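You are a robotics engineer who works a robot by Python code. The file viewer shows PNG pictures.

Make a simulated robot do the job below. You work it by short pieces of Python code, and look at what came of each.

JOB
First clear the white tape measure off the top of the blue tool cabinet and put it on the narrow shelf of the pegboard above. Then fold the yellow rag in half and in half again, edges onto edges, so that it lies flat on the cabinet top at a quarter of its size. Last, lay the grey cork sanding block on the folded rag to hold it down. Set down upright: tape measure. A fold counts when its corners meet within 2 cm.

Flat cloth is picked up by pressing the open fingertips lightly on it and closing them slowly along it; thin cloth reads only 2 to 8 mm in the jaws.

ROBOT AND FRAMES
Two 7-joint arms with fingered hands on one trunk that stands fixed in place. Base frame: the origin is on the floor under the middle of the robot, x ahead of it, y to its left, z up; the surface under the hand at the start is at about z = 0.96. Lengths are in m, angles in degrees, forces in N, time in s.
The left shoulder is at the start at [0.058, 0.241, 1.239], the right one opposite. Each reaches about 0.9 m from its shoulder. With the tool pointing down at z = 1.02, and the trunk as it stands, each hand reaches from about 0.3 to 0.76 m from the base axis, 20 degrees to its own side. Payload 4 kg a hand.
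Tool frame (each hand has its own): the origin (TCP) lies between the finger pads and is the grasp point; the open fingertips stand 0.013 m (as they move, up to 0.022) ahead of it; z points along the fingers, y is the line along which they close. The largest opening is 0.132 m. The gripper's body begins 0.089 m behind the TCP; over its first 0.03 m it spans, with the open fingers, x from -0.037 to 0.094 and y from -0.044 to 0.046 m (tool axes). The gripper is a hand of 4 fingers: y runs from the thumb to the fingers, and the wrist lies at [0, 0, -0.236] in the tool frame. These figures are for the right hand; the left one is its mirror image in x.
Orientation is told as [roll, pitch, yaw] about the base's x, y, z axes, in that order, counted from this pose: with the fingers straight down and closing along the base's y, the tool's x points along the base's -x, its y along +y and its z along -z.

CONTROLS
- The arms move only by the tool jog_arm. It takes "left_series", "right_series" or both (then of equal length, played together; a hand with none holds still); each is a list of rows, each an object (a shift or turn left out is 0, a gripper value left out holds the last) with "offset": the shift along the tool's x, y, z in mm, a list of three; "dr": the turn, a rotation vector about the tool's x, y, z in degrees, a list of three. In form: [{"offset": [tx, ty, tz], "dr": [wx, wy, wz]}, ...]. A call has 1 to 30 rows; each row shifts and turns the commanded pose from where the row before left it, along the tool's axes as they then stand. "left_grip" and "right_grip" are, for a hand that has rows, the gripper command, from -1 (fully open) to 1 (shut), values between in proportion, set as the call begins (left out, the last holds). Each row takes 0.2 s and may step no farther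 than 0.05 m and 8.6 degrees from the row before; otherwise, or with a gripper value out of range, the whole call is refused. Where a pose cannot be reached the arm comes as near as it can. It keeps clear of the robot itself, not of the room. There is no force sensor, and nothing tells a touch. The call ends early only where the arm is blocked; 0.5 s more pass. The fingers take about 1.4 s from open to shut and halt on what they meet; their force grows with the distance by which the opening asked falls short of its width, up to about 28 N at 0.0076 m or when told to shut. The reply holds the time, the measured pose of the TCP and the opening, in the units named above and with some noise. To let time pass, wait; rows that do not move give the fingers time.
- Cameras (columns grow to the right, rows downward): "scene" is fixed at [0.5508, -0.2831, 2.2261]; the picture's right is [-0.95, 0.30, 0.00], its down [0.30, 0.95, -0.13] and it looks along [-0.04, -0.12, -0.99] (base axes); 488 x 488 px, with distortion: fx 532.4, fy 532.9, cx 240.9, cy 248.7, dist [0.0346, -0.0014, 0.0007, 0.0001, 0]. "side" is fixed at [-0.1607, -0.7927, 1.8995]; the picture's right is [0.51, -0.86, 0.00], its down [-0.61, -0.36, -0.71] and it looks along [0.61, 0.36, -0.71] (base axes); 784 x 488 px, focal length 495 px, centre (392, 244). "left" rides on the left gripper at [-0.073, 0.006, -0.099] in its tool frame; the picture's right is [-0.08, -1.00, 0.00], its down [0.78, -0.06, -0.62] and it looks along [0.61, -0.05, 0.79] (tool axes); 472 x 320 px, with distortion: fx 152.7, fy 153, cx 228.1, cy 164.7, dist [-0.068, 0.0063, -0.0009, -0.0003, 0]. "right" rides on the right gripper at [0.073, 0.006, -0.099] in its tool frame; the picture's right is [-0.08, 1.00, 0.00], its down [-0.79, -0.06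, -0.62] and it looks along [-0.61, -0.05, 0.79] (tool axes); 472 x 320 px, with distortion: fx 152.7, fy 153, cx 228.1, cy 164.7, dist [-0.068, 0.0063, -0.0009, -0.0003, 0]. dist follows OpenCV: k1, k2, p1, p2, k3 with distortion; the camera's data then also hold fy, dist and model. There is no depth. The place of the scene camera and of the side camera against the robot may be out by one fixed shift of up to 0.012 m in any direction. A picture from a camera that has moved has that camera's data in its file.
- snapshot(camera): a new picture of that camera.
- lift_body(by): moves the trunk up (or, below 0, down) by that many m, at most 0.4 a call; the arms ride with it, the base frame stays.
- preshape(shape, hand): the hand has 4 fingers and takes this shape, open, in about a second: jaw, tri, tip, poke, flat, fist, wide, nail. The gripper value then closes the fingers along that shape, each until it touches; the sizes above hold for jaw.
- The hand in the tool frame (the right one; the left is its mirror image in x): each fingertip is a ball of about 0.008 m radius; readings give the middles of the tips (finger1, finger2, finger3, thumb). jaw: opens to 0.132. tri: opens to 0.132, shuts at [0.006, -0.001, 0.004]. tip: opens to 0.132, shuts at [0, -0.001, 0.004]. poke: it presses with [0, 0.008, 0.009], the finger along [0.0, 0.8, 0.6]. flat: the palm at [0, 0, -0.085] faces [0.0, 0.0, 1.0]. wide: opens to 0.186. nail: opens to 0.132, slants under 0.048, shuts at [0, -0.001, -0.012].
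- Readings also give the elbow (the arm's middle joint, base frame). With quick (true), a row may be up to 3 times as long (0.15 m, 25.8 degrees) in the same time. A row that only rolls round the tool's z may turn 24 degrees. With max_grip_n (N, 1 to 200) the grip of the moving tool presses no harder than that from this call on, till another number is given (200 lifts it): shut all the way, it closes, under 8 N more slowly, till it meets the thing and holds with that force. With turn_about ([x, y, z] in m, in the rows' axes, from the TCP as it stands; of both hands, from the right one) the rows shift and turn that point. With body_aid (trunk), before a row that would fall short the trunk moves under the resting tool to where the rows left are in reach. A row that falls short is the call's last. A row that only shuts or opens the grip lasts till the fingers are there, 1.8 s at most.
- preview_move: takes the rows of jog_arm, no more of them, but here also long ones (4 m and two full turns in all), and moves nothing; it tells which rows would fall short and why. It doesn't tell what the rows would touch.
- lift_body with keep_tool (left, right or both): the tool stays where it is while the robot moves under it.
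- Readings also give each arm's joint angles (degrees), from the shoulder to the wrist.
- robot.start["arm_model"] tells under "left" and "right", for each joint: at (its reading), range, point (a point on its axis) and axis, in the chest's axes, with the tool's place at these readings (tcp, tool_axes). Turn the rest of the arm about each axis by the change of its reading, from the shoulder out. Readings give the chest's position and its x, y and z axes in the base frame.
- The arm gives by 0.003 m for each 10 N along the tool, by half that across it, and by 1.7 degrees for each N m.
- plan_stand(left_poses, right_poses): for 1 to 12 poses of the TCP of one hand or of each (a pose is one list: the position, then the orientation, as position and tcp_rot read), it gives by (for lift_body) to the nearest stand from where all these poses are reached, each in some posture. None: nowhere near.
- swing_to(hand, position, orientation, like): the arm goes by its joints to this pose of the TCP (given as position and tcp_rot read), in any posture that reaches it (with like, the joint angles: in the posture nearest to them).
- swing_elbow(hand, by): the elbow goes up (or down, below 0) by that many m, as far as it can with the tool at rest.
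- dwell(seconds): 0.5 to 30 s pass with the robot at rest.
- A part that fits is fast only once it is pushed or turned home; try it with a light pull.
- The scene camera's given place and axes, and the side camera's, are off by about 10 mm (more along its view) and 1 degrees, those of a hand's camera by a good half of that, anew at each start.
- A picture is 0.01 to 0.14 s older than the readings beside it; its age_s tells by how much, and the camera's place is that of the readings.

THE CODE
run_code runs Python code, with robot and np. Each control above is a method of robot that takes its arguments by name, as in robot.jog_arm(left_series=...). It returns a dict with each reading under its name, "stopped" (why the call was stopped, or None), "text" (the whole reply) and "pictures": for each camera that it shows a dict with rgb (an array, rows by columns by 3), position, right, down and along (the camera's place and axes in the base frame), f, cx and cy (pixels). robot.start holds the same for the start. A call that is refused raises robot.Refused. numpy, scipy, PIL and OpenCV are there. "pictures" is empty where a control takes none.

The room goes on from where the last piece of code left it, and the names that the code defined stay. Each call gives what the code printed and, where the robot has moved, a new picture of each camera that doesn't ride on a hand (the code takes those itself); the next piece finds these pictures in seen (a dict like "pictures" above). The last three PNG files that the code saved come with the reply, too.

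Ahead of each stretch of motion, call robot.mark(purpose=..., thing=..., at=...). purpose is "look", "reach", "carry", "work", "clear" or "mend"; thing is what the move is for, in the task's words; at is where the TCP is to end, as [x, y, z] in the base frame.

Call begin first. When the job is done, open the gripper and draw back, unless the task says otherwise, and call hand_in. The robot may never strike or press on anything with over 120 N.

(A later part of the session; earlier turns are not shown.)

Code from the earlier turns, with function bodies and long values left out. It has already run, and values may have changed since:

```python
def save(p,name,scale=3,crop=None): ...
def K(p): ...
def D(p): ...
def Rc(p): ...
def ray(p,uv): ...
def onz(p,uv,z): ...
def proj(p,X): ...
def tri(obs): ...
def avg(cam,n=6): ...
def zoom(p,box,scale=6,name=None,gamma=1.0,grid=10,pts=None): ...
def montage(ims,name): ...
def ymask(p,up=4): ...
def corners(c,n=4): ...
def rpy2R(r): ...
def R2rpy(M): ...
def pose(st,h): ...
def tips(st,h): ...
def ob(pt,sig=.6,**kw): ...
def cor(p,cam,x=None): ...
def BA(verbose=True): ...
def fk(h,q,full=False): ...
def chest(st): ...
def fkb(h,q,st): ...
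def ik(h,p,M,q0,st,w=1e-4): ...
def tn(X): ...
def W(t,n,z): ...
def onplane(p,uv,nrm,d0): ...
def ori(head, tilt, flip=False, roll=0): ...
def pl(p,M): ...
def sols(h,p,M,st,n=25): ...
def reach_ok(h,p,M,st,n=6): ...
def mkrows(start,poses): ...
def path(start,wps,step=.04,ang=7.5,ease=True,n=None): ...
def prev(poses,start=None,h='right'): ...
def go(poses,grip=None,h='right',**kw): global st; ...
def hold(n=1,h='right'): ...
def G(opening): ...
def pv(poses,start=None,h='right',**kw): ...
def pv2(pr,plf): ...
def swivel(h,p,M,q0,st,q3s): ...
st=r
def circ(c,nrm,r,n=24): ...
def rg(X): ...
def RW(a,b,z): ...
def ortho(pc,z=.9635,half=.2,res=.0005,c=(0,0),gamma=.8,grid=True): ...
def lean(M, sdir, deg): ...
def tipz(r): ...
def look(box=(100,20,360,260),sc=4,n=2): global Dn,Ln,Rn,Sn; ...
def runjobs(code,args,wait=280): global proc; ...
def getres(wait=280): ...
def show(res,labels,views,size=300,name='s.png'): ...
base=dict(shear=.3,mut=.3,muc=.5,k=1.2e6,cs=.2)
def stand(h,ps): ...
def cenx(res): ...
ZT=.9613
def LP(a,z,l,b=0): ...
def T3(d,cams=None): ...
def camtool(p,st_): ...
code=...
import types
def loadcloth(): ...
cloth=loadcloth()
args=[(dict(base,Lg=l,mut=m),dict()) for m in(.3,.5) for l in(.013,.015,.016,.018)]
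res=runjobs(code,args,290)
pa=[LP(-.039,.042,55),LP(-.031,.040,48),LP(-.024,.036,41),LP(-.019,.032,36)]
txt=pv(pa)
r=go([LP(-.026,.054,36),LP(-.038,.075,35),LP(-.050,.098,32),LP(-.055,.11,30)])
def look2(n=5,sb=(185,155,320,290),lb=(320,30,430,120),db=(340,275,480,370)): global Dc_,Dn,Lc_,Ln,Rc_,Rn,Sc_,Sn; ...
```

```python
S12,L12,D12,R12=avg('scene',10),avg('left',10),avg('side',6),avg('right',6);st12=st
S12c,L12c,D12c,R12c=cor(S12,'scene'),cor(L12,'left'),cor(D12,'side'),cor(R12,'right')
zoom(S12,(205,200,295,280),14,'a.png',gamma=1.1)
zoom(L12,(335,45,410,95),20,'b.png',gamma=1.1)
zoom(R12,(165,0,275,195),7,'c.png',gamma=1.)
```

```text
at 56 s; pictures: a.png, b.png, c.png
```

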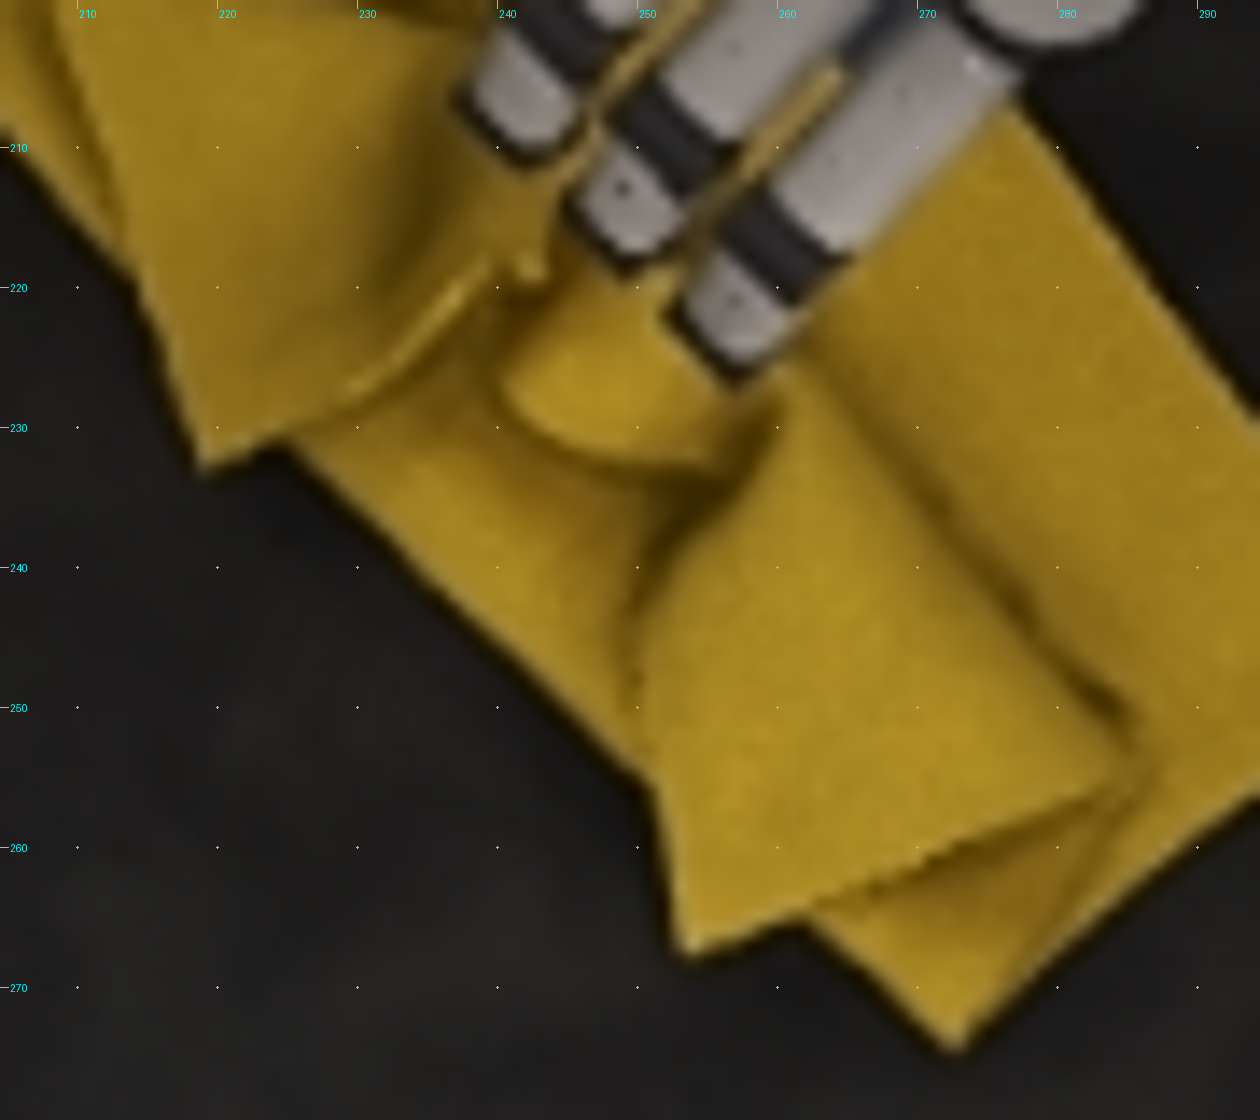

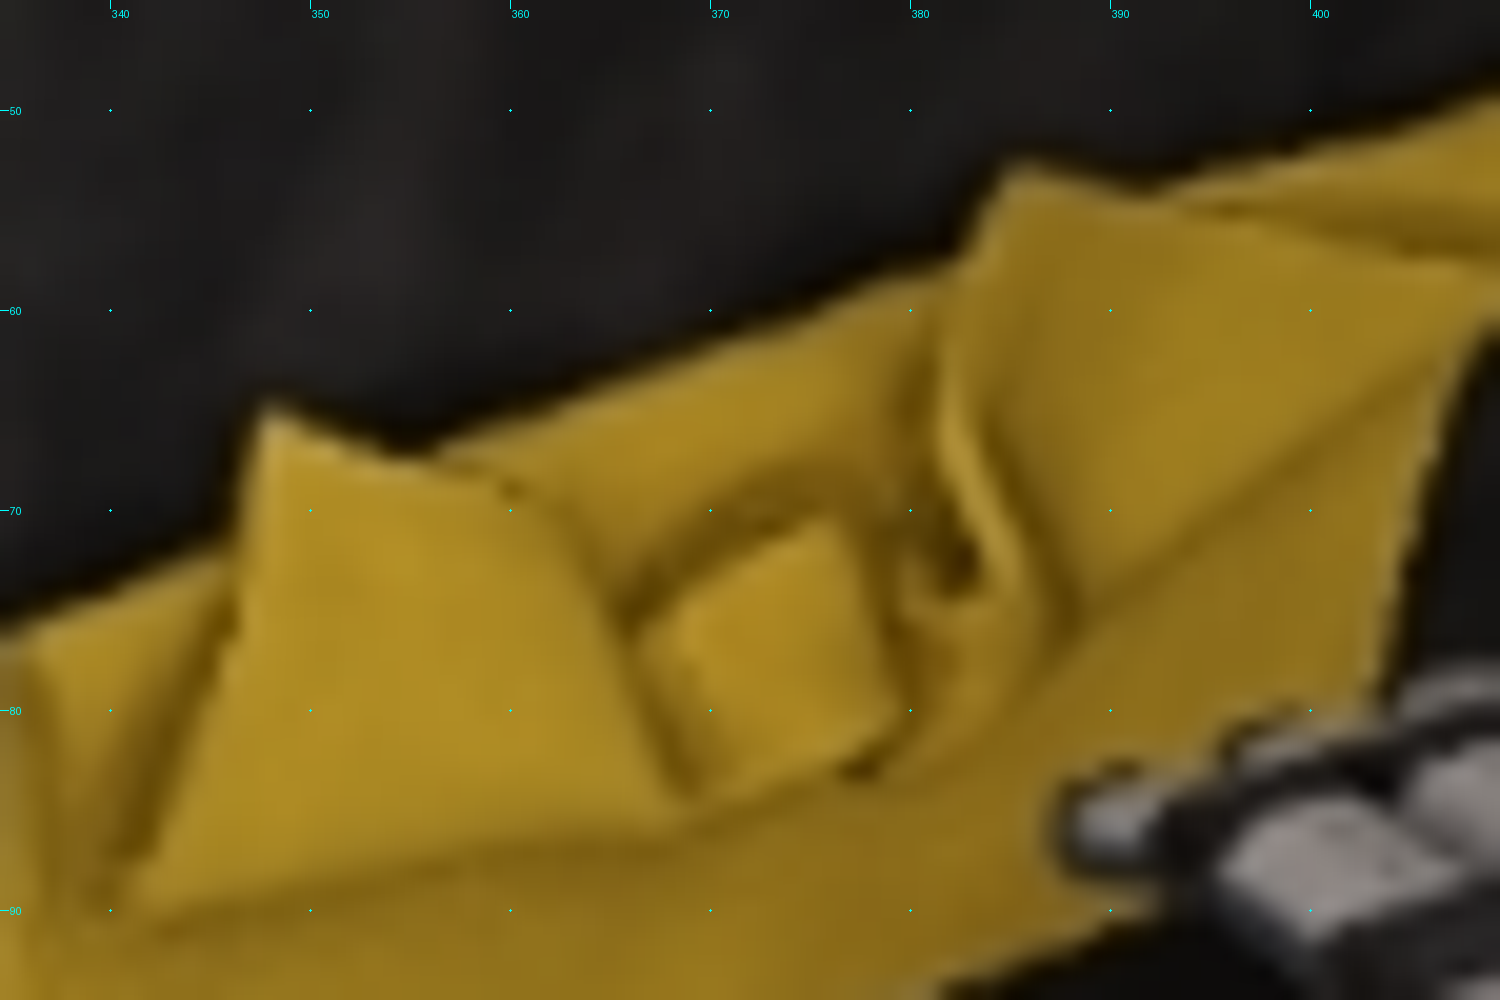

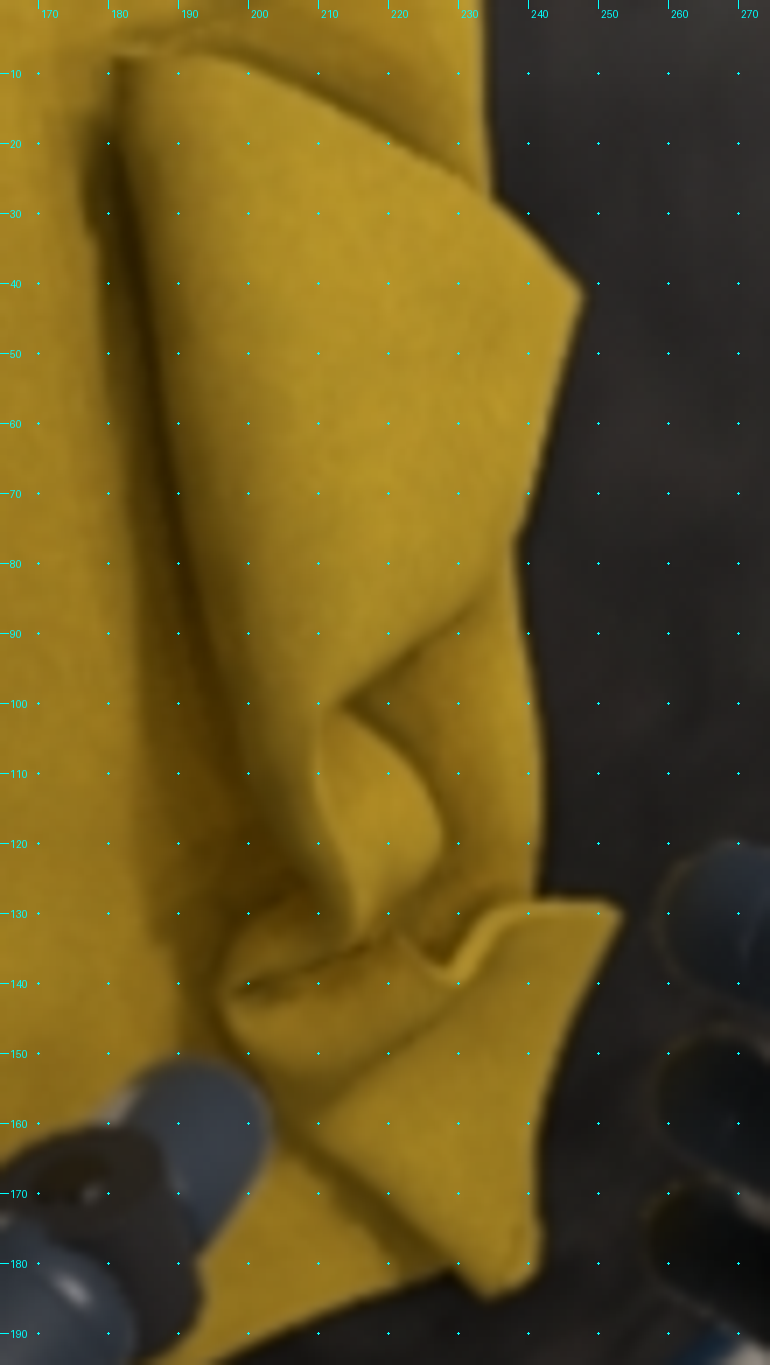

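```python
def curve3(p1,c1,p2,c2,lab=''):
    c2=np.array(c2,float);s_=np.r_[0,np.cumsum(np.hypot(*np.diff(c2,axis=0).T))];f=np.array([np.interp(np.linspace(0,s_[-1],200),s_,c2[:,i]) for i in(0,1)]).T
    out=[]
    for u in c1:
        zs=np.linspace(ZT-.004,ZT+.06,130);X=np.array([onz(p1,u,z) for z in zs]);q=proj(p2,X);d=np.linalg.norm(q[:,None]-f[None],axis=2).min(1);i=d.argmin()
        out.append(np.r_[rg(X[i])-[0,0,ZT],d[i]])
    print(lab);print(np.round(out,4));return np.array(out)
cams4=(S12c,L12c,R12c,D12c)
o=T3(dict(B=((253.4,267.7),(347.8,64.7),(248,41.5),(377.7,294.3)),C=((219,233.3),(385,52.6),(253.3,130),None),earB=((285.5,254),(341,90.2),(181,7),None)),cams4)
_=curve3(S12c,[(258,266),(264,264),(270,261.5),(276,259),(281,256.5)],R12c,[(248,41.5),(234,28),(220,19.5),(207,12),(197,7.5),(188,6.5),(181,7)],'B side edge')
_=curve3(S12c,[(252,261),(251,255),(250,248),(250.7,243),(253,239),(257,235.5)],R12c,[(248,41.5),(244,56),(238,77),(232,86),(222,93),(212,100.5)],'B inner edge (R)')
_=curve3(S12c,[(252,261),(251,255),(250,248),(250.7,243),(253,239),(257,235.5)],L12c,[(347.8,64.7),(354,67.2),(359,68.3),(362.5,71),(365,77),(368,84)],'B inner edge (L)')
_=curve3(S12c,[(223,230.7),(227,229),(231,226.5),(234,223.5),(237,220.5),(239,218)],L12c,[(385,52.6),(383,57),(382,61),(382,66),(383.5,69.5),(385,73)],'C inner edge (L)')
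_=curve3(S12c,[(223,230.7),(227,229),(231,226.5),(234,223.5),(237,220.5),(239,218)],R12c,[(253.3,130),(246,129),(238,129),(234,131),(231,136),(229,139),(226,138)],'C inner edge (R)')
_=curve3(S12c,[(241,228),(244,231),(249,232.7),(254,233)],R12c,[(212,101),(220,106),(226,113),(228,119),(224,125),(216,132)],'tongue')
_=curve3(S12c,[(217,227),(214.5,220),(212,212),(209,203)],L12c,[(385,52.6),(392,54.5),(400,56.3),(410,58)],'C side edge')
```

```text
B [ 0.0379 -0.0811  0.0064] [[-0.6, -0.0], [0.1, 0.2], [0.6, -1.2], [0.0, 0.5]]
C [0.0391 0.0338 0.0176] [[-0.4, -0.5], [0.3, 0.1], [-0.0, -1.5]]
earB [-0.0396 -0.1097  0.0118] [[-0.7, -0.7], [-1.0, 1.0], [3.2, 1.0]]
B side edge
[[ 0.0265 -0.0868  0.0074  0.1254]
 [ 0.0135 -0.0935  0.0114  0.1287]
 [-0.0006 -0.0992  0.0129  0.0074]
 [-0.0148 -0.1049  0.0139  0.1456]
 [-0.0272 -0.1089  0.0158  0.1062]]
B inner edge (R)
[[ 0.0288 -0.0687  0.0114  0.1781]
 [ 0.0209 -0.0571  0.0149  0.0921]
 [ 0.0115 -0.0439  0.0198  0.1236]
 [ 0.0023 -0.0368  0.0218  0.0622]
 [-0.0077 -0.0341  0.0258  0.1183]
 [-0.0183 -0.0358  0.0392  0.125 ]]
B inner edge (L)
[[ 0.029  -0.0688  0.0139  0.0435]
 [ 0.0221 -0.0578  0.0258  0.0213]
 [ 0.0114 -0.0439  0.0193  0.0088]
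 [ 0.0019 -0.0366  0.0188  0.0244]
 [-0.0082 -0.0338  0.0223  0.0344]
 [-0.0191 -0.0354  0.0342  0.044 ]]
C inner edge (L)
[[ 0.0278  0.0305  0.0144  0.0429]
 [ 0.0185  0.0265  0.0173  0.0394]
 [ 0.0081  0.0235  0.0223  0.0573]
 [-0.0012  0.0231  0.0278  0.0374]
 [-0.0101  0.0222  0.0362  0.0418]
 [-0.0169  0.0225  0.0411  0.1385]]
C inner edge (R)
[[ 0.0294  0.0285  0.0297  0.2457]
 [ 0.0199  0.0249  0.0297  0.0351]
 [ 0.0083  0.0234  0.0233  0.0249]
 [-0.0016  0.0234  0.0248  0.0599]
 [-0.0105  0.0226  0.0332  0.1267]
 [-0.0172  0.0228  0.0392  0.0473]]
tongue
[[-6.7000e-03  4.9000e-03  1.9300e-02  9.3900e-02]
 [-7.7000e-03 -4.4000e-03  1.1900e-02  1.1090e-01]
 [-1.5100e-02 -1.4400e-02 -1.0000e-03  6.8400e-02]
 [-2.1700e-02 -2.4200e-02  9.9000e-03  3.6007e+00]]
C side edge
[[0.0323 0.046  0.0198 0.0234]
 [0.0243 0.0632 0.0134 0.0389]
 [0.0153 0.0809 0.0153 0.046 ]
 [0.0059 0.1006 0.0203 0.0204]]
at 56 s; pictures: none, as the robot has not moved
```

```python
s2=open('cloth.py').read()
s2+='''
def retune(cl,Lg,muc=None,mut=None):
    kb=9.81*Lg**3/cl.h**4;cl.K=cl.K*(kb/cl.kb);cl.kb=kb
    if muc: cl.muc=muc
    if mut: cl.mut=mut
def drag(cl,k,d,T=.5):
    c,a,b=cornerdirs(cl,k);i,j=[(-1,-1),(1,-1),(1,1),(-1,1)][k];cl.att=cl.wts([np.array([i,j])*(cl.L/2-.006)]);p=cl.att@cl.x;q=p.copy();q[:,2]=.002
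    cl.run(.15,lambda u:(p+(q-p)*u,None));cl.run(T,lambda u:(q+np.array(d)*u,None));cl.run(.1)
def carry3(cl,k,kt,via,l0=35,l1=55,g0=.046,yk=.7,short=.0,zend=.03,out=None,T=2.2,slide=.03,layers=1,pivot=False):
    c,a,b=cornerdirs(cl,k);m=flat2(flat2(a)+flat2(b));dh=g0/2+.004
    h=Hand(cl,c+dh*m,np.cross(Z,m),False);h.pinch(g0,g1=.018+.008*layers,T=.4,layers=layers);p0=h.p.copy()
    if pivot: cl.att=(cl.att[:2]+cl.att[2:])/2;h.loc=(h.loc[:2]+h.loc[2:])/2
    ax=np.cross(Z,m);R0=Rot.from_rotvec(-ax*np.radians(l0));h.loc=R0.inv().apply(h.loc);h.R=R0
    def target():
        t,ta,tb=cornerdirs(cl,kt);mt=flat2(flat2(ta)+flat2(tb));p1=t+(dh+short)*mt;p1[2]=zend;return p1,mt
    p1,mt=target();yaw=sang(m,-mt)*yk
    def rv(u): return (Rot.from_rotvec(Z*np.radians(yaw*u))*Rot.from_rotvec(ax*np.radians(-l0+(l0+l1)*u))).as_rotvec()
    W=via(p0,p1);n=len(W);h.move([(w,rv((i+1)/(n+.5))) for i,w in enumerate(W)],T*.7)
    if out is not None: out.append(cl.x.copy())
    p1,mt=target();h.move([((h.p+p1)/2+.02*Z-.012*mt,rv(1)),(p1,rv(1))],T*.4);p1,mt=target();h.move([(p1,rv(1))],.2)
    if out is not None: out.append(cl.x.copy())
    h.loc=None;h.move([(h.p-.012*mt,rv(1))],.2,g=.036);h.move([(h.p-slide*mt,rv(1)),(h.p-(slide+.02)*mt+.03*Z,rv(1))],.5,g=.045);cl.run(.4)
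    if out is not None: out.append(cl.x.copy())
def sweep(cl,pts,lean=-15,three=True,g=.1,T=1.5):
    pts=[np.array(p,float) for p in pts];d=flat2(pts[-1]-pts[0]);h=Hand(cl,pts[0],-d,three);h.g=g;rv=ln(d,lean);R=Rot.from_rotvec(rv);off=R.apply(g/2*h.c)
    h.R=R;h.p=pts[0]-off+.05*Z;h.move([(pts[0]-off,rv)],.4);h.move([(p-off,rv) for p in pts[1:]],T);h.move([(h.p+.04*Z+.01*d,rv)],.3);cl.run(.3)
'''
open('cloth.py','w').write(s2);cloth=loadcloth()
code='''
def job(a):
    Lg,mut,piv=a;out=[];snap=lambda:out.append(cl.x.copy())
    cl,h=pickle.load(open('st_15_3.pk','rb'));retune(cl,Lg,1.,mut)
    h.move(X([(-.055,.04,60)]),.3);h.move(X([(-.03,.032,36)]),.5);h.loc=None;h.move(X([(-.03,.044,36)]),.3,g=.06);h.move(X([(-.06,.1,36)]),.3);cl.run(.2);snap()
    drag(cl,1,(.02,-.008,0));a0=cl.corners()[0]
    carry3(cl,1,0,lambda p0,p1:[p0+.04*Z,np.array([a0[0]+.145,a0[1]+.035,.095]),np.array([a0[0]+.11,a0[1]+.025,.105])],out=out,pivot=piv)
    pickle.dump(cl,open('afterB_%d_%d_%d.pk'%(Lg*1000,mut*10,piv),'wb'))
    carry3(cl,2,3,lambda p0,p1:[p0+.035*Z,p0*.75+p1*.25+.06*Z,p0*.5+p1*.5+.07*Z],out=out,pivot=piv)
    return out
'''
args=[(l,m,p) for l,m in((.007,.3),(.009,.5),(.012,.3),(.012,.5)) for p in(False,True)]
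res=runjobs(code,args,295)
if res: show(cenx(res),[(a,[float(e) for e in cloth.errs(o[-1])]) for a,o in zip(args,res)],[(0,'top'),(1,'obl'),(2,'top'),(3,'top'),(5,'top'),(6,'top')],size=245)
```

```text
took 130
at 56 s; pictures: s.png
```

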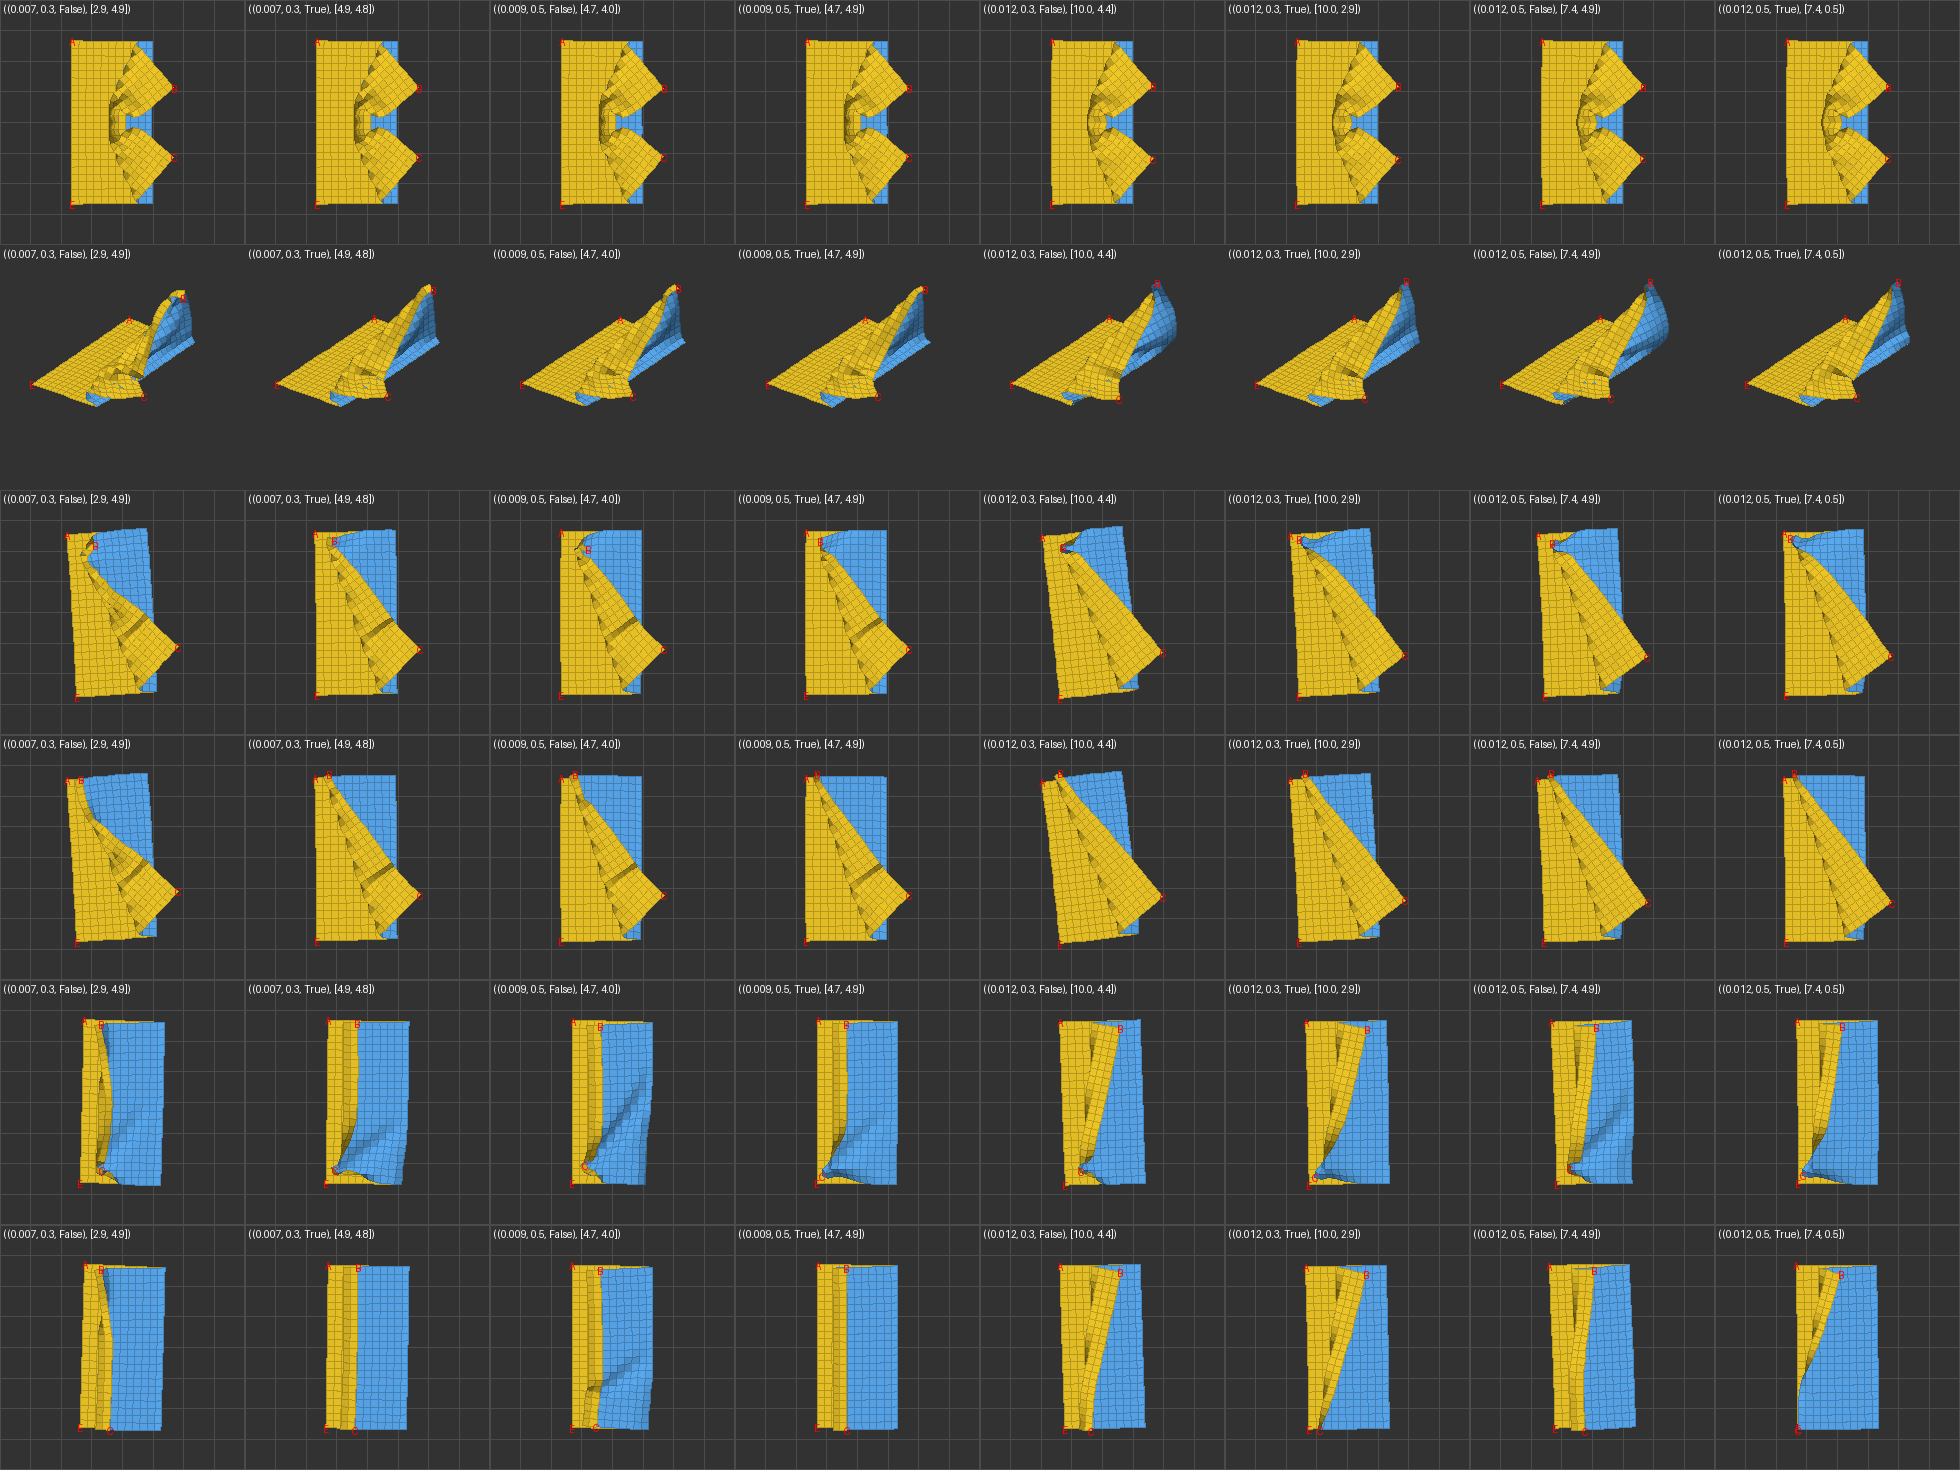

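```python
code='''
def ears(Lg,mut):
    fn='ears_%d_%d.pk'%(Lg*1000,mut*10)
    if os.path.exists(fn): return pickle.load(open(fn,'rb'))
    cl,h=pickle.load(open('st_15_3.pk','rb'));retune(cl,Lg,1.,mut)
    h.move(X([(-.055,.04,60)]),.3);h.move(X([(-.03,.032,36)]),.5);h.loc=None;h.move(X([(-.03,.044,36)]),.3,g=.06);h.move(X([(-.06,.1,36)]),.3);cl.run(.2);pickle.dump(cl,open(fn,'wb'));return cl
def job(a):
    Lg,mut,m=a;out=[];snap=lambda:out.append(cl.x.copy());cl=ears(Lg,mut);a0=cl.corners()[0][0];z=.0185
    if m==0:
        sweep(cl,[(a0+.125,0,z),(a0-.01,0,z)],three=False,T=1);snap()
        sweep(cl,[(a0+.03,0,z),(a0+.012,.14,z)],three=False,T=1);snap()
        sweep(cl,[(a0+.03,0,z),(a0+.012,-.14,z)],three=False,T=1);snap()
    if m==1:
        sweep(cl,[(a0+.125,0,z),(a0+.09,.03,z),(a0-.005,.135,z)],three=False,T=1.2);snap()
        sweep(cl,[(a0+.125,0,z),(a0+.09,-.03,z),(a0-.005,-.135,z)],three=False,T=1.2);snap();snap()
    if m==2:
        sweep(cl,[(a0+.15,0,z),(a0-.01,0,z)],three=True,T=1);snap()
        sweep(cl,[(a0+.04,0,z),(a0+.02,.14,z)],three=True,T=1);snap()
        sweep(cl,[(a0+.04,0,z),(a0+.02,-.14,z)],three=True,T=1);snap()
    return out
'''
args=[(l,mu,m) for m in(0,1,2) for l,mu in((.007,.3),(.009,.5),(.012,.3))]
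res=runjobs(code,args,295)
if res: show(cenx(res),[(a,[float(e) for e in cloth.errs(o[-1])]) for a,o in zip(args,res)],[(0,'top'),(1,'top'),(2,'top')],size=220)
```

```text
took 77
at 56 s; pictures: s.png
```

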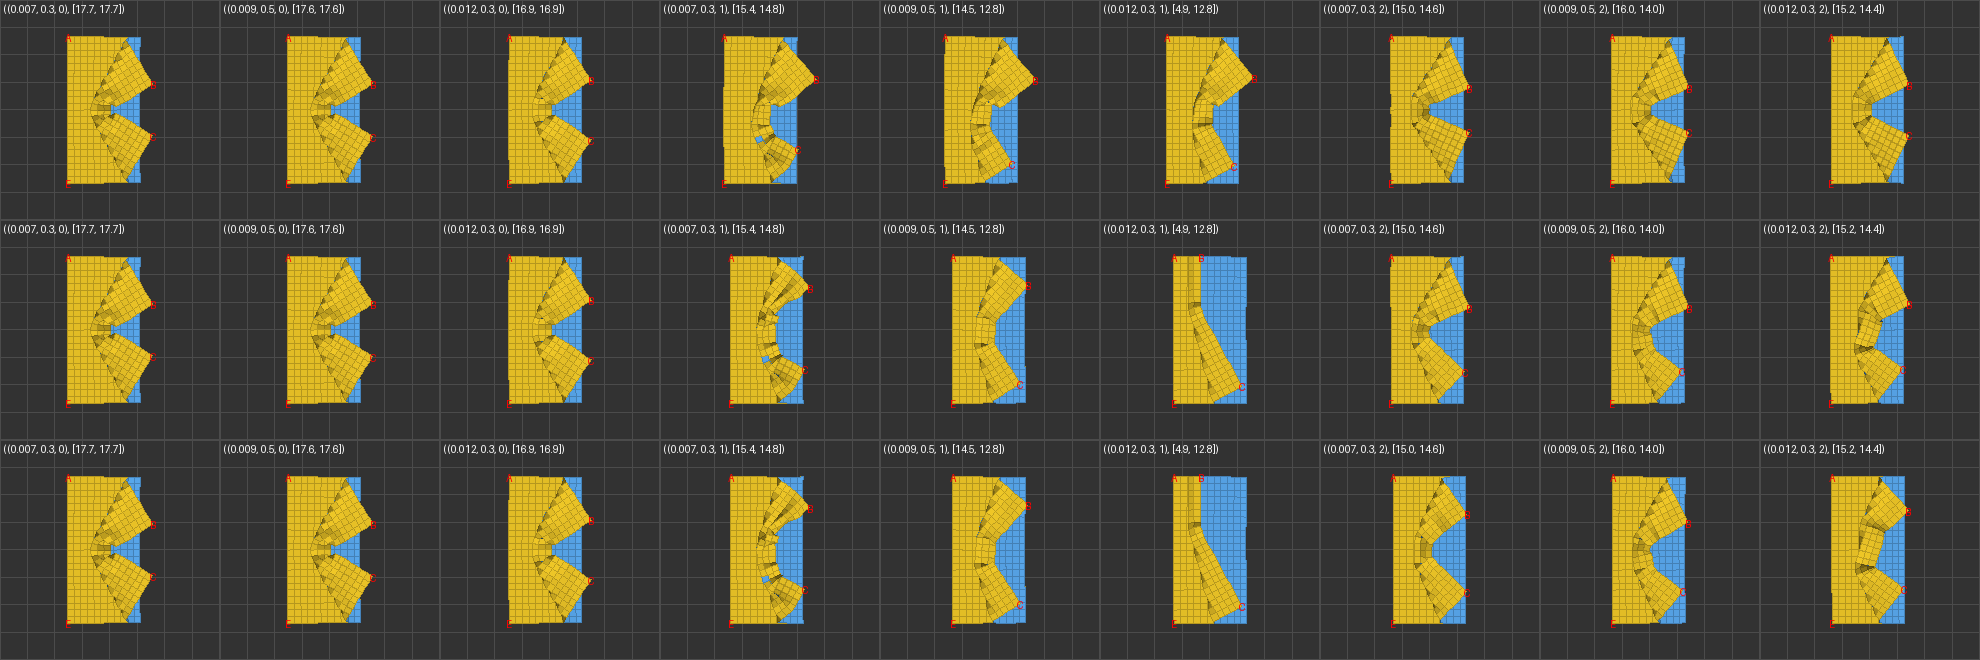

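```python
src2=r'''
import numpy as np, scipy.sparse as sp
from scipy.spatial import cKDTree
from scipy.spatial.transform import Rotation as Rot
from scipy.interpolate import PchipInterpolator as Pc
from PIL import Image, ImageDraw
Z=np.array([0,0,1.]);dot=lambda a,b:np.einsum('ij,ij->i',a,b)
def closest(p,a,b,c):
    ab=b-a;ac=c-a;ap=p-a;d00=dot(ab,ab);d01=dot(ab,ac);d11=dot(ac,ac);d0=dot(ap,ab);d1=dot(ap,ac);det=d00*d11-d01*d01+1e-18
    v=(d11*d0-d01*d1)/det;w=(d00*d1-d01*d0)/det
    t=np.clip((d1-d0+d00-d01)/(d00+d11-2*d01),0,1);o=v+w>1;v2=np.where(o,1-t,v);w2=np.where(o,t,w)
    m1=(w<0)&~(o&(t>0));v2=np.where(m1,np.clip(d0/d00,0,1),v2);w2=np.where(m1,0,w2)
    m2=(v<0)&~(o&(t<1))&~(m1&(d0>0));v2=np.where(m2,0,v2);w2=np.where(m2,np.clip(d1/d11,0,1),w2)
    return np.stack([1-v2-w2,v2,w2],1),ap-v2[:,None]*ab-w2[:,None]*ac
class Cloth:
    def __init__(s,N=13,L=.266,Lg=.02,mut=.3,muc=.8,muf=1.2,k=2e5,diag='anti',th=.004,damp=3):
        s.N=N;s.L=L;h=s.h=L/(N-1);s.th=th;s.mut=mut;s.muc=muc;s.muf=muf;s.dt=2.2e-4;s.k=k;n=N*N
        a=np.linspace(-L/2,L/2,N);s.uv=np.stack(np.meshgrid(a,a,indexing='ij'),-1).reshape(-1,2);s.x=np.c_[s.uv,th/2+np.random.default_rng(0).uniform(0,5e-5,n)];s.v=np.zeros((n,3))
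        I=s.I=np.arange(n).reshape(N,N);T=[]
        for i in range(N-1):
            for j in range(N-1):
                a,b,c,d=I[i,j],I[i+1,j],I[i+1,j+1],I[i,j+1];main={'main':True,'anti':False,'alt':(i+j)%2==0,'alt2':(i+j)%2==1}[diag]
                T+=[(b,c,a),(d,a,c)] if main else [(a,b,d),(c,d,b)]
        s.T=T=np.array(T);ed={}
        for t in T:
            for q in range(3): ed.setdefault(tuple(sorted((t[q],t[(q+1)%3]))),[]).append(t[(q+2)%3])
        e=np.array(list(ed));m=len(e);s.E=sp.csr_matrix((np.tile([-1.,1],m),e.ravel(),np.arange(m+1)*2),(m,n));s.ET=s.E.T.tocsr();s.l0=np.linalg.norm(s.E@s.uv,axis=1)
        K=np.zeros((n,n));cot=lambda o,p,q:((s.uv[p]-s.uv[o])@(s.uv[q]-s.uv[o]))/(h*h)
        for (p,q),o in ed.items():
            if len(o)==2:
                c1,c2,c3,c4=cot(p,q,o[0]),cot(p,q,o[1]),cot(q,p,o[0]),cot(q,p,o[1]);w=np.array([c3+c4,c1+c2,-c1-c3,-c2-c4]);ix=[p,q,o[0],o[1]];K[np.ix_(ix,ix)]+=np.outer(w,w)
        s.K=sp.csr_matrix(K*9.81*Lg**3/h**4);s.Ld=(sp.eye(n)*damp+s.ET@s.E*3).tocsr();s.cd=min(.004*k,250)
        s.Si=np.r_[np.c_[np.arange(n),np.arange(n)],e];s.S=sp.csr_matrix((np.full(s.Si.size,.5),s.Si.ravel(),np.arange(len(s.Si)+1)*2),(len(s.Si),n));s.S.sum_duplicates()
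        inc=sp.csr_matrix((np.ones(T.size),T.ravel(),np.arange(len(T)+1)*3),(len(T),n));s.adj=(s.S@inc.T).toarray()>0
        s.st=np.zeros((n,2));s.ss=np.zeros((2*len(s.Si),3));s.sf=np.zeros((64*len(T),3));s.it=0;s.J=s.F=None;s.sp0=None;s.rad=.008
    def cand(s,sph):
        c=s.x[s.T].mean(1);tc=cKDTree(c);P=s.S@s.x;m=cKDTree(P).sparse_distance_matrix(tc,s.h*.76+.006,output_type='ndarray');i,j=m['i'],m['j'];ok=~s.adj[i,j];i,j=i[ok],j[ok]
        X=s.x[s.T[j]];w,d=closest(P[i],X[:,0],X[:,1],X[:,2]);ok=dot(d,d)<(s.th+.003)**2;s.ci,s.cj=i[ok],j[ok]
        if sph is None: s.fi=s.fj=np.zeros(0,int)
        else:
            m=cKDTree(sph).sparse_distance_matrix(tc,s.h*.76+.014,output_type='ndarray');i,j=m['i'],m['j'];X=s.x[s.T[j]];w,d=closest(sph[i],X[:,0],X[:,1],X[:,2]);ok=dot(d,d)<.0135**2;s.fi,s.fj=i[ok],j[ok]
    def contacts(s,sph):
        n=len(s.x);s.J=s.F=None;i,j=s.ci,s.cj
        if len(i):
            X=s.x[s.T[j]];w,d=closest((s.S@s.x)[i],X[:,0],X[:,1],X[:,2]);l=np.sqrt(dot(d,d))+1e-9;ok=np.nonzero(l<s.th+.0006)[0]
            if len(ok):
                G=s.x.reshape(s.N,s.N,3);nv=s.S@np.cross(np.gradient(G,axis=0),np.gradient(G,axis=1)).reshape(-1,3)
                key=2*i[ok]+(dot(nv[i[ok]],d[ok])>0);o=np.lexsort((l[ok],key));key=key[o];f=np.r_[True,key[1:]!=key[:-1]];o=ok[o[f]];s.key=key[f];m=len(o)
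                s.J=sp.csr_matrix((np.c_[np.full((m,2),.5),-w[o]].ravel(),np.c_[s.Si[i[o]],s.T[j[o]]].ravel(),np.arange(m+1)*5),(m,n));s.JT=s.J.T;s.cn=d[o]/l[o,None]
                z=np.zeros_like(s.ss);z[s.key]=s.ss[s.key];s.ss=z
        i,j=s.fi,s.fj
        if sph is not None and len(i):
            X=s.x[s.T[j]];w,d=closest(sph[i],X[:,0],X[:,1],X[:,2]);l=np.sqrt(dot(d,d))+1e-9;o=np.nonzero(l<s.rad+s.th/2+.0006)[0];m=len(o)
            if m:
                s.F=sp.csr_matrix((w[o].ravel(),s.T[j[o]].ravel(),np.arange(m+1)*3),(m,n));s.FT=s.F.T;s.fn=-d[o]/l[o,None];s.fs=i[o]
                same=(s.fs[:,None]==s.fs[None])&(s.fn@s.fn.T>.9);s.fw=1/same.sum(1)
                old=getattr(s,'fold',None);q=np.zeros((m,3))
                if old is not None:
                    M=(s.fs[:,None]==old[0][None])*(s.fn@old[1].T);b=M.argmax(1);q=s.fq[b]*(M.max(1)>.8)[:,None]
                s.fq=q;s.fold=(s.fs,s.fn)
        if s.F is None: s.fold=None
    def step(s,sph=None,vs=None):
        x,v,dt=s.x,s.v,s.dt
        if s.it%24==0 or (sph is None)!=(s.sp0 is None): s.cand(sph);s.contacts(sph)
        elif s.it%8==0: s.contacts(sph)
        s.it+=1;s.sp0=sph
        d=s.E@x;l=np.sqrt(dot(d,d));d/=l[:,None];f=-(s.ET@(d*(s.k*(l-s.l0)+s.cd*dot(d,s.E@v))[:,None]))-s.K@x-s.Ld@v;f[:,2]-=9.81
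        pen=s.th/2-x[:,2];fn=np.maximum(2e6*pen-800*v[:,2],0)*(pen>0);f[:,2]+=fn
        s.st+=v[:,:2]*dt;t=5e5*s.st+400*v[:,:2];sc=np.minimum(1,s.mut*fn/(np.hypot(t[:,0],t[:,1])+1e-9))[:,None];f[:,:2]-=t*sc;s.st*=sc
        if s.J is not None:
            n=s.cn;r=s.J@x;w=s.J@v;vn=dot(w,n);pen=s.th-dot(r,n);fn=np.maximum(7e5*pen-200*vn,0)*(pen>0)
            w=w-vn[:,None]*n;q=s.ss[s.key]+w*dt;q-=n*dot(q,n)[:,None];t=3e5*q+120*w;sc=np.minimum(1,s.muc*fn/(np.sqrt(dot(t,t))+1e-9))[:,None];s.ss[s.key]=q*sc;f+=s.JT@(n*fn[:,None]-t*sc)
        if s.F is not None and sph is not None:
            n=s.fn;r=s.F@x-sph[s.fs];w=s.F@v-vs[s.fs];vn=dot(w,n);pen=s.rad+s.th/2-dot(r,n);fn=np.maximum(2e6*pen-400*vn,0)*(pen>0)
            w=w-vn[:,None]*n;q=s.fq+w*dt;q-=n*dot(q,n)[:,None];t=2e6*q+300*w;sc=np.minimum(1,s.muf*fn/(np.sqrt(dot(t,t))+1e-9))[:,None];s.fq=q*sc;f+=s.FT@((n*fn[:,None]-t*sc)*s.fw[:,None])
        v+=f*dt;x+=v*dt
    def run(s,T,fn=None):
        n=max(24,int(T/s.dt)//24*24);b=fn(0) if fn else None
        for i in range(0,n,24):
            if fn: a,b=b,fn((i+24)/n);vs=(b-a)/(24*s.dt)
            for j in range(24):
                if fn: s.step(a+(b-a)*(j/24),vs)
                else: s.step()
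    def corners(s): return s.x[[s.I[0,0],s.I[-1,0],s.I[-1,-1],s.I[0,-1]]].copy()
def digit(u):
    yd=u+np.interp(u,[.01,.033,.043,.074],[.011,.008,.006,-.006]);yp=np.interp(u,[0,.01,.022,.033,.043,.074],[.033,.039,.049,.054,.058,.056])
    k=[0,.33,.66,1,1.25,1.5,1.75,2,2.25,2.5];return np.interp(k,range(4),[u,yd,yp,.025]),np.interp(k,range(4),[0,.021,.049,.093])
class Hand:
    # p: middle between tip centres; R: hand axes (x along the fingers' row, y thumb->fingers, z up the hand); g: tip centre distance; ex: outer fingers ahead
    def __init__(h,cl,p,R,g,three=True): h.cl=cl;h.p=np.array(p,float);h.R=R;h.g=g;h.ex=0;h.three=three;cl.sp0=None
    def sph(h,p,R,g,ex):
        o=[]
        for sg,x,u in[(-1,0,g/2),(1,0,g/2)]+([(1,.023,g/2-ex),(1,-.023,g/2-ex)] if h.three else []):
            y,z=digit(u);o.append(np.c_[np.full(10,x),sg*y,z])
        return R.apply(np.vstack(o))+p
    def move(h,wps,T,g=None,ex=None):
        from scipy.spatial.transform import Slerp
        wps=[(w[0],w[1] if w[1] is not None else h.R,w[2] if len(w)>2 else None) for w in wps] or [(h.p,h.R,None)]
        ps=np.array([h.p]+[w[0] for w in wps]);Rs=Rot.concatenate([h.R]+[w[1] for w in wps]);d=np.r_[0,np.cumsum(np.linalg.norm(np.diff(ps,axis=0),axis=1)+.03*(Rs[:-1].inv()*Rs[1:]).magnitude()+1e-6)];d/=d[-1]
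        g1=h.g if g is None else g;gs=[h.g]+[w[2] if w[2] is not None else h.g+(g1-h.g)*t for w,t in zip(wps,d[1:])]
        f=Pc(d,np.c_[ps,gs]);sl=Slerp(d,Rs);e0=h.ex;e1=e0 if ex is None else ex
        def fn(u):
            u=min(1,u*u*(3-2*u)*.5+.5*u);w=f(u);return h.sph(w[:3],sl(u),w[3],e0+(e1-e0)*u)
        h.cl.run(T,fn);h.p=ps[-1];h.R=Rs[-1];h.g=gs[-1];h.ex=e1
def HR(ydir,lean=0,ldir=None):
    # closing direction angle (deg, thumb->fingers); the wrist leans toward the angle ldir by lean
    R=Rot.from_euler('z',ydir-90,degrees=True)
    if lean: a=np.radians(ldir);R=Rot.from_rotvec(np.cross(Z,[np.cos(a),np.sin(a),0])*np.radians(lean))*R
    return R
def draw(x,T,view='top',size=300,half=.17,pts=None,txt='',c=(0,0)):
    N=int(round(len(x)**.5));x=x-np.r_[c,0]
    V={'top':np.eye(3),'obl':np.array([[.8,-.6,0],[.3,.4,-.866],[.52,.69,.5]]),'side':np.array([[1,0,0],[0,0,-1],[0,1,0.]]),'front':np.array([[0,1,0],[0,0,-1],[-1,0,0.]])}[view]
    im=Image.new('RGB',(size,size),(50,50,50));d=ImageDraw.Draw(im);sc=size/2/half
    if view=='top':
        for u in np.arange(-.4,.41,.05): d.line([size/2+(u-c[0])*sc,0,size/2+(u-c[0])*sc,size],fill=(75,75,75));d.line([0,size/2+(u-c[1])*sc,size,size/2+(u-c[1])*sc],fill=(75,75,75))
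    q=x[T]
    for r in range(2):
        a,b,c_=q[:,0],q[:,1],q[:,2];ab,bc,ca=(a+b)/2,(b+c_)/2,(c_+a)/2;q=np.concatenate([np.stack(t,1) for t in((a,ab,ca),(ab,b,bc),(ca,bc,c_),(ab,bc,ca))])
    n=np.cross(q[:,1]-q[:,0],q[:,2]-q[:,0]);n/=np.linalg.norm(n,axis=1)[:,None]+1e-15;p=q@V.T;cc=n@V[2];li=np.abs(n@np.array([.4,.25,.88]))
    for i in np.argsort(p[:,:,2].mean(1)):
        col=np.array((240,200,40) if cc[i]>0 else (90,170,240))*(.3+.7*li[i])*min(1,.8+8*q[i,:,2].mean())
        d.polygon([(size/2+a*sc,size/2+b*sc) for a,b,_ in p[i]],fill=tuple(int(t) for t in col))
    G=x.reshape(N,N,3);B=np.r_[G[:,0],G[-1],G[::-1,-1],G[0,::-1]]@V.T;d.line([(size/2+a*sc,size/2+b*sc) for a,b,_ in B],fill=(0,0,0))
    for nm,k in zip('ABCE',[G[0,0],G[-1,0],G[-1,-1],G[0,-1]]):
        a,b,_=V@k;d.text((size/2+a*sc-3,size/2+b*sc-5),nm,fill='red')
    if pts is not None:
        for k in pts:
            a,b,_=V@(k-np.r_[c,0]);d.ellipse([size/2+a*sc-2,size/2+b*sc-2,size/2+a*sc+2,size/2+b*sc+2],fill='white')
    d.text((3,3),txt,fill='white');return im
def sheet(rows,name):
    w=rows[0][0].width;m=Image.new('RGB',(w*max(len(r) for r in rows),w*len(rows)))
    for i,r in enumerate(rows):
        for j,im in enumerate(r): m.paste(im,(j*w,i*w))
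    m.save(name)
def X(wps): return [((a+.005*np.sin(np.radians(l)),0,z-.005*np.cos(np.radians(l))),HR(0,l,180)) for a,z,l in wps]
def replay(kw):
    cl=Cloth(**kw);cl.x[:,0]-=.004;out=[];snap=lambda:out.append(cl.x.copy())
    h=Hand(cl,(.090,0,.0125),HR(0),.066);h.move([((.090,0,.0108),None)],.1);h.move([],.7,g=.026);snap()
    h.move([((.0905,0,.0125),None)],.15,g=.0212,ex=.004)
    h.move(X([(.089,.033,4),(.077,.060,19),(.058,.082,35)]),1.1,ex=.007);h.move([],.3);snap()
    h.move(X([(.04,.086,48),(.012,.081,58),(-.018,.065,60),(-.044,.043,60)]),1.5,ex=.009);h.move([],.3);snap()
    h.move(X([(-.031,.040,48),(-.019,.032,36)]),.6);h.move(X([(-.02,.043,36)]),.4,g=.061,ex=0);h.move(X([(-.045,.09,33)]),.3);cl.run(.3);snap()
    return cl,out
'''
open('cloth.py','w').write(src2);cloth=loadcloth()
code='''
def job(kw):
    cl,out=replay(kw);pickle.dump(cl,open('rp_%s.pk'%'_'.join(str(v) for v in kw.values()),'wb'));return out,cl.T
'''
def show2(res,labels,views,size=240,name='s.png',**kw):
    cloth.sheet([[cloth.draw(o[min(i,len(o)-1)],T,v,size=size,txt=str(l),**kw) for (o,T),l in zip(res,labels)] for i,v in views],name)
args=[dict(N=13,Lg=l,k=k,diag='anti',mut=.3,muc=.8) for k in(5e4,3e5) for l in(.012,.016,.02,.025)]
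res=runjobs(code,args,295)
show2(res,[tuple(a.values()) for a in args],[(i,'top') for i in range(4)])
```

```text
took 69
at 56 s; pictures: s.png
```

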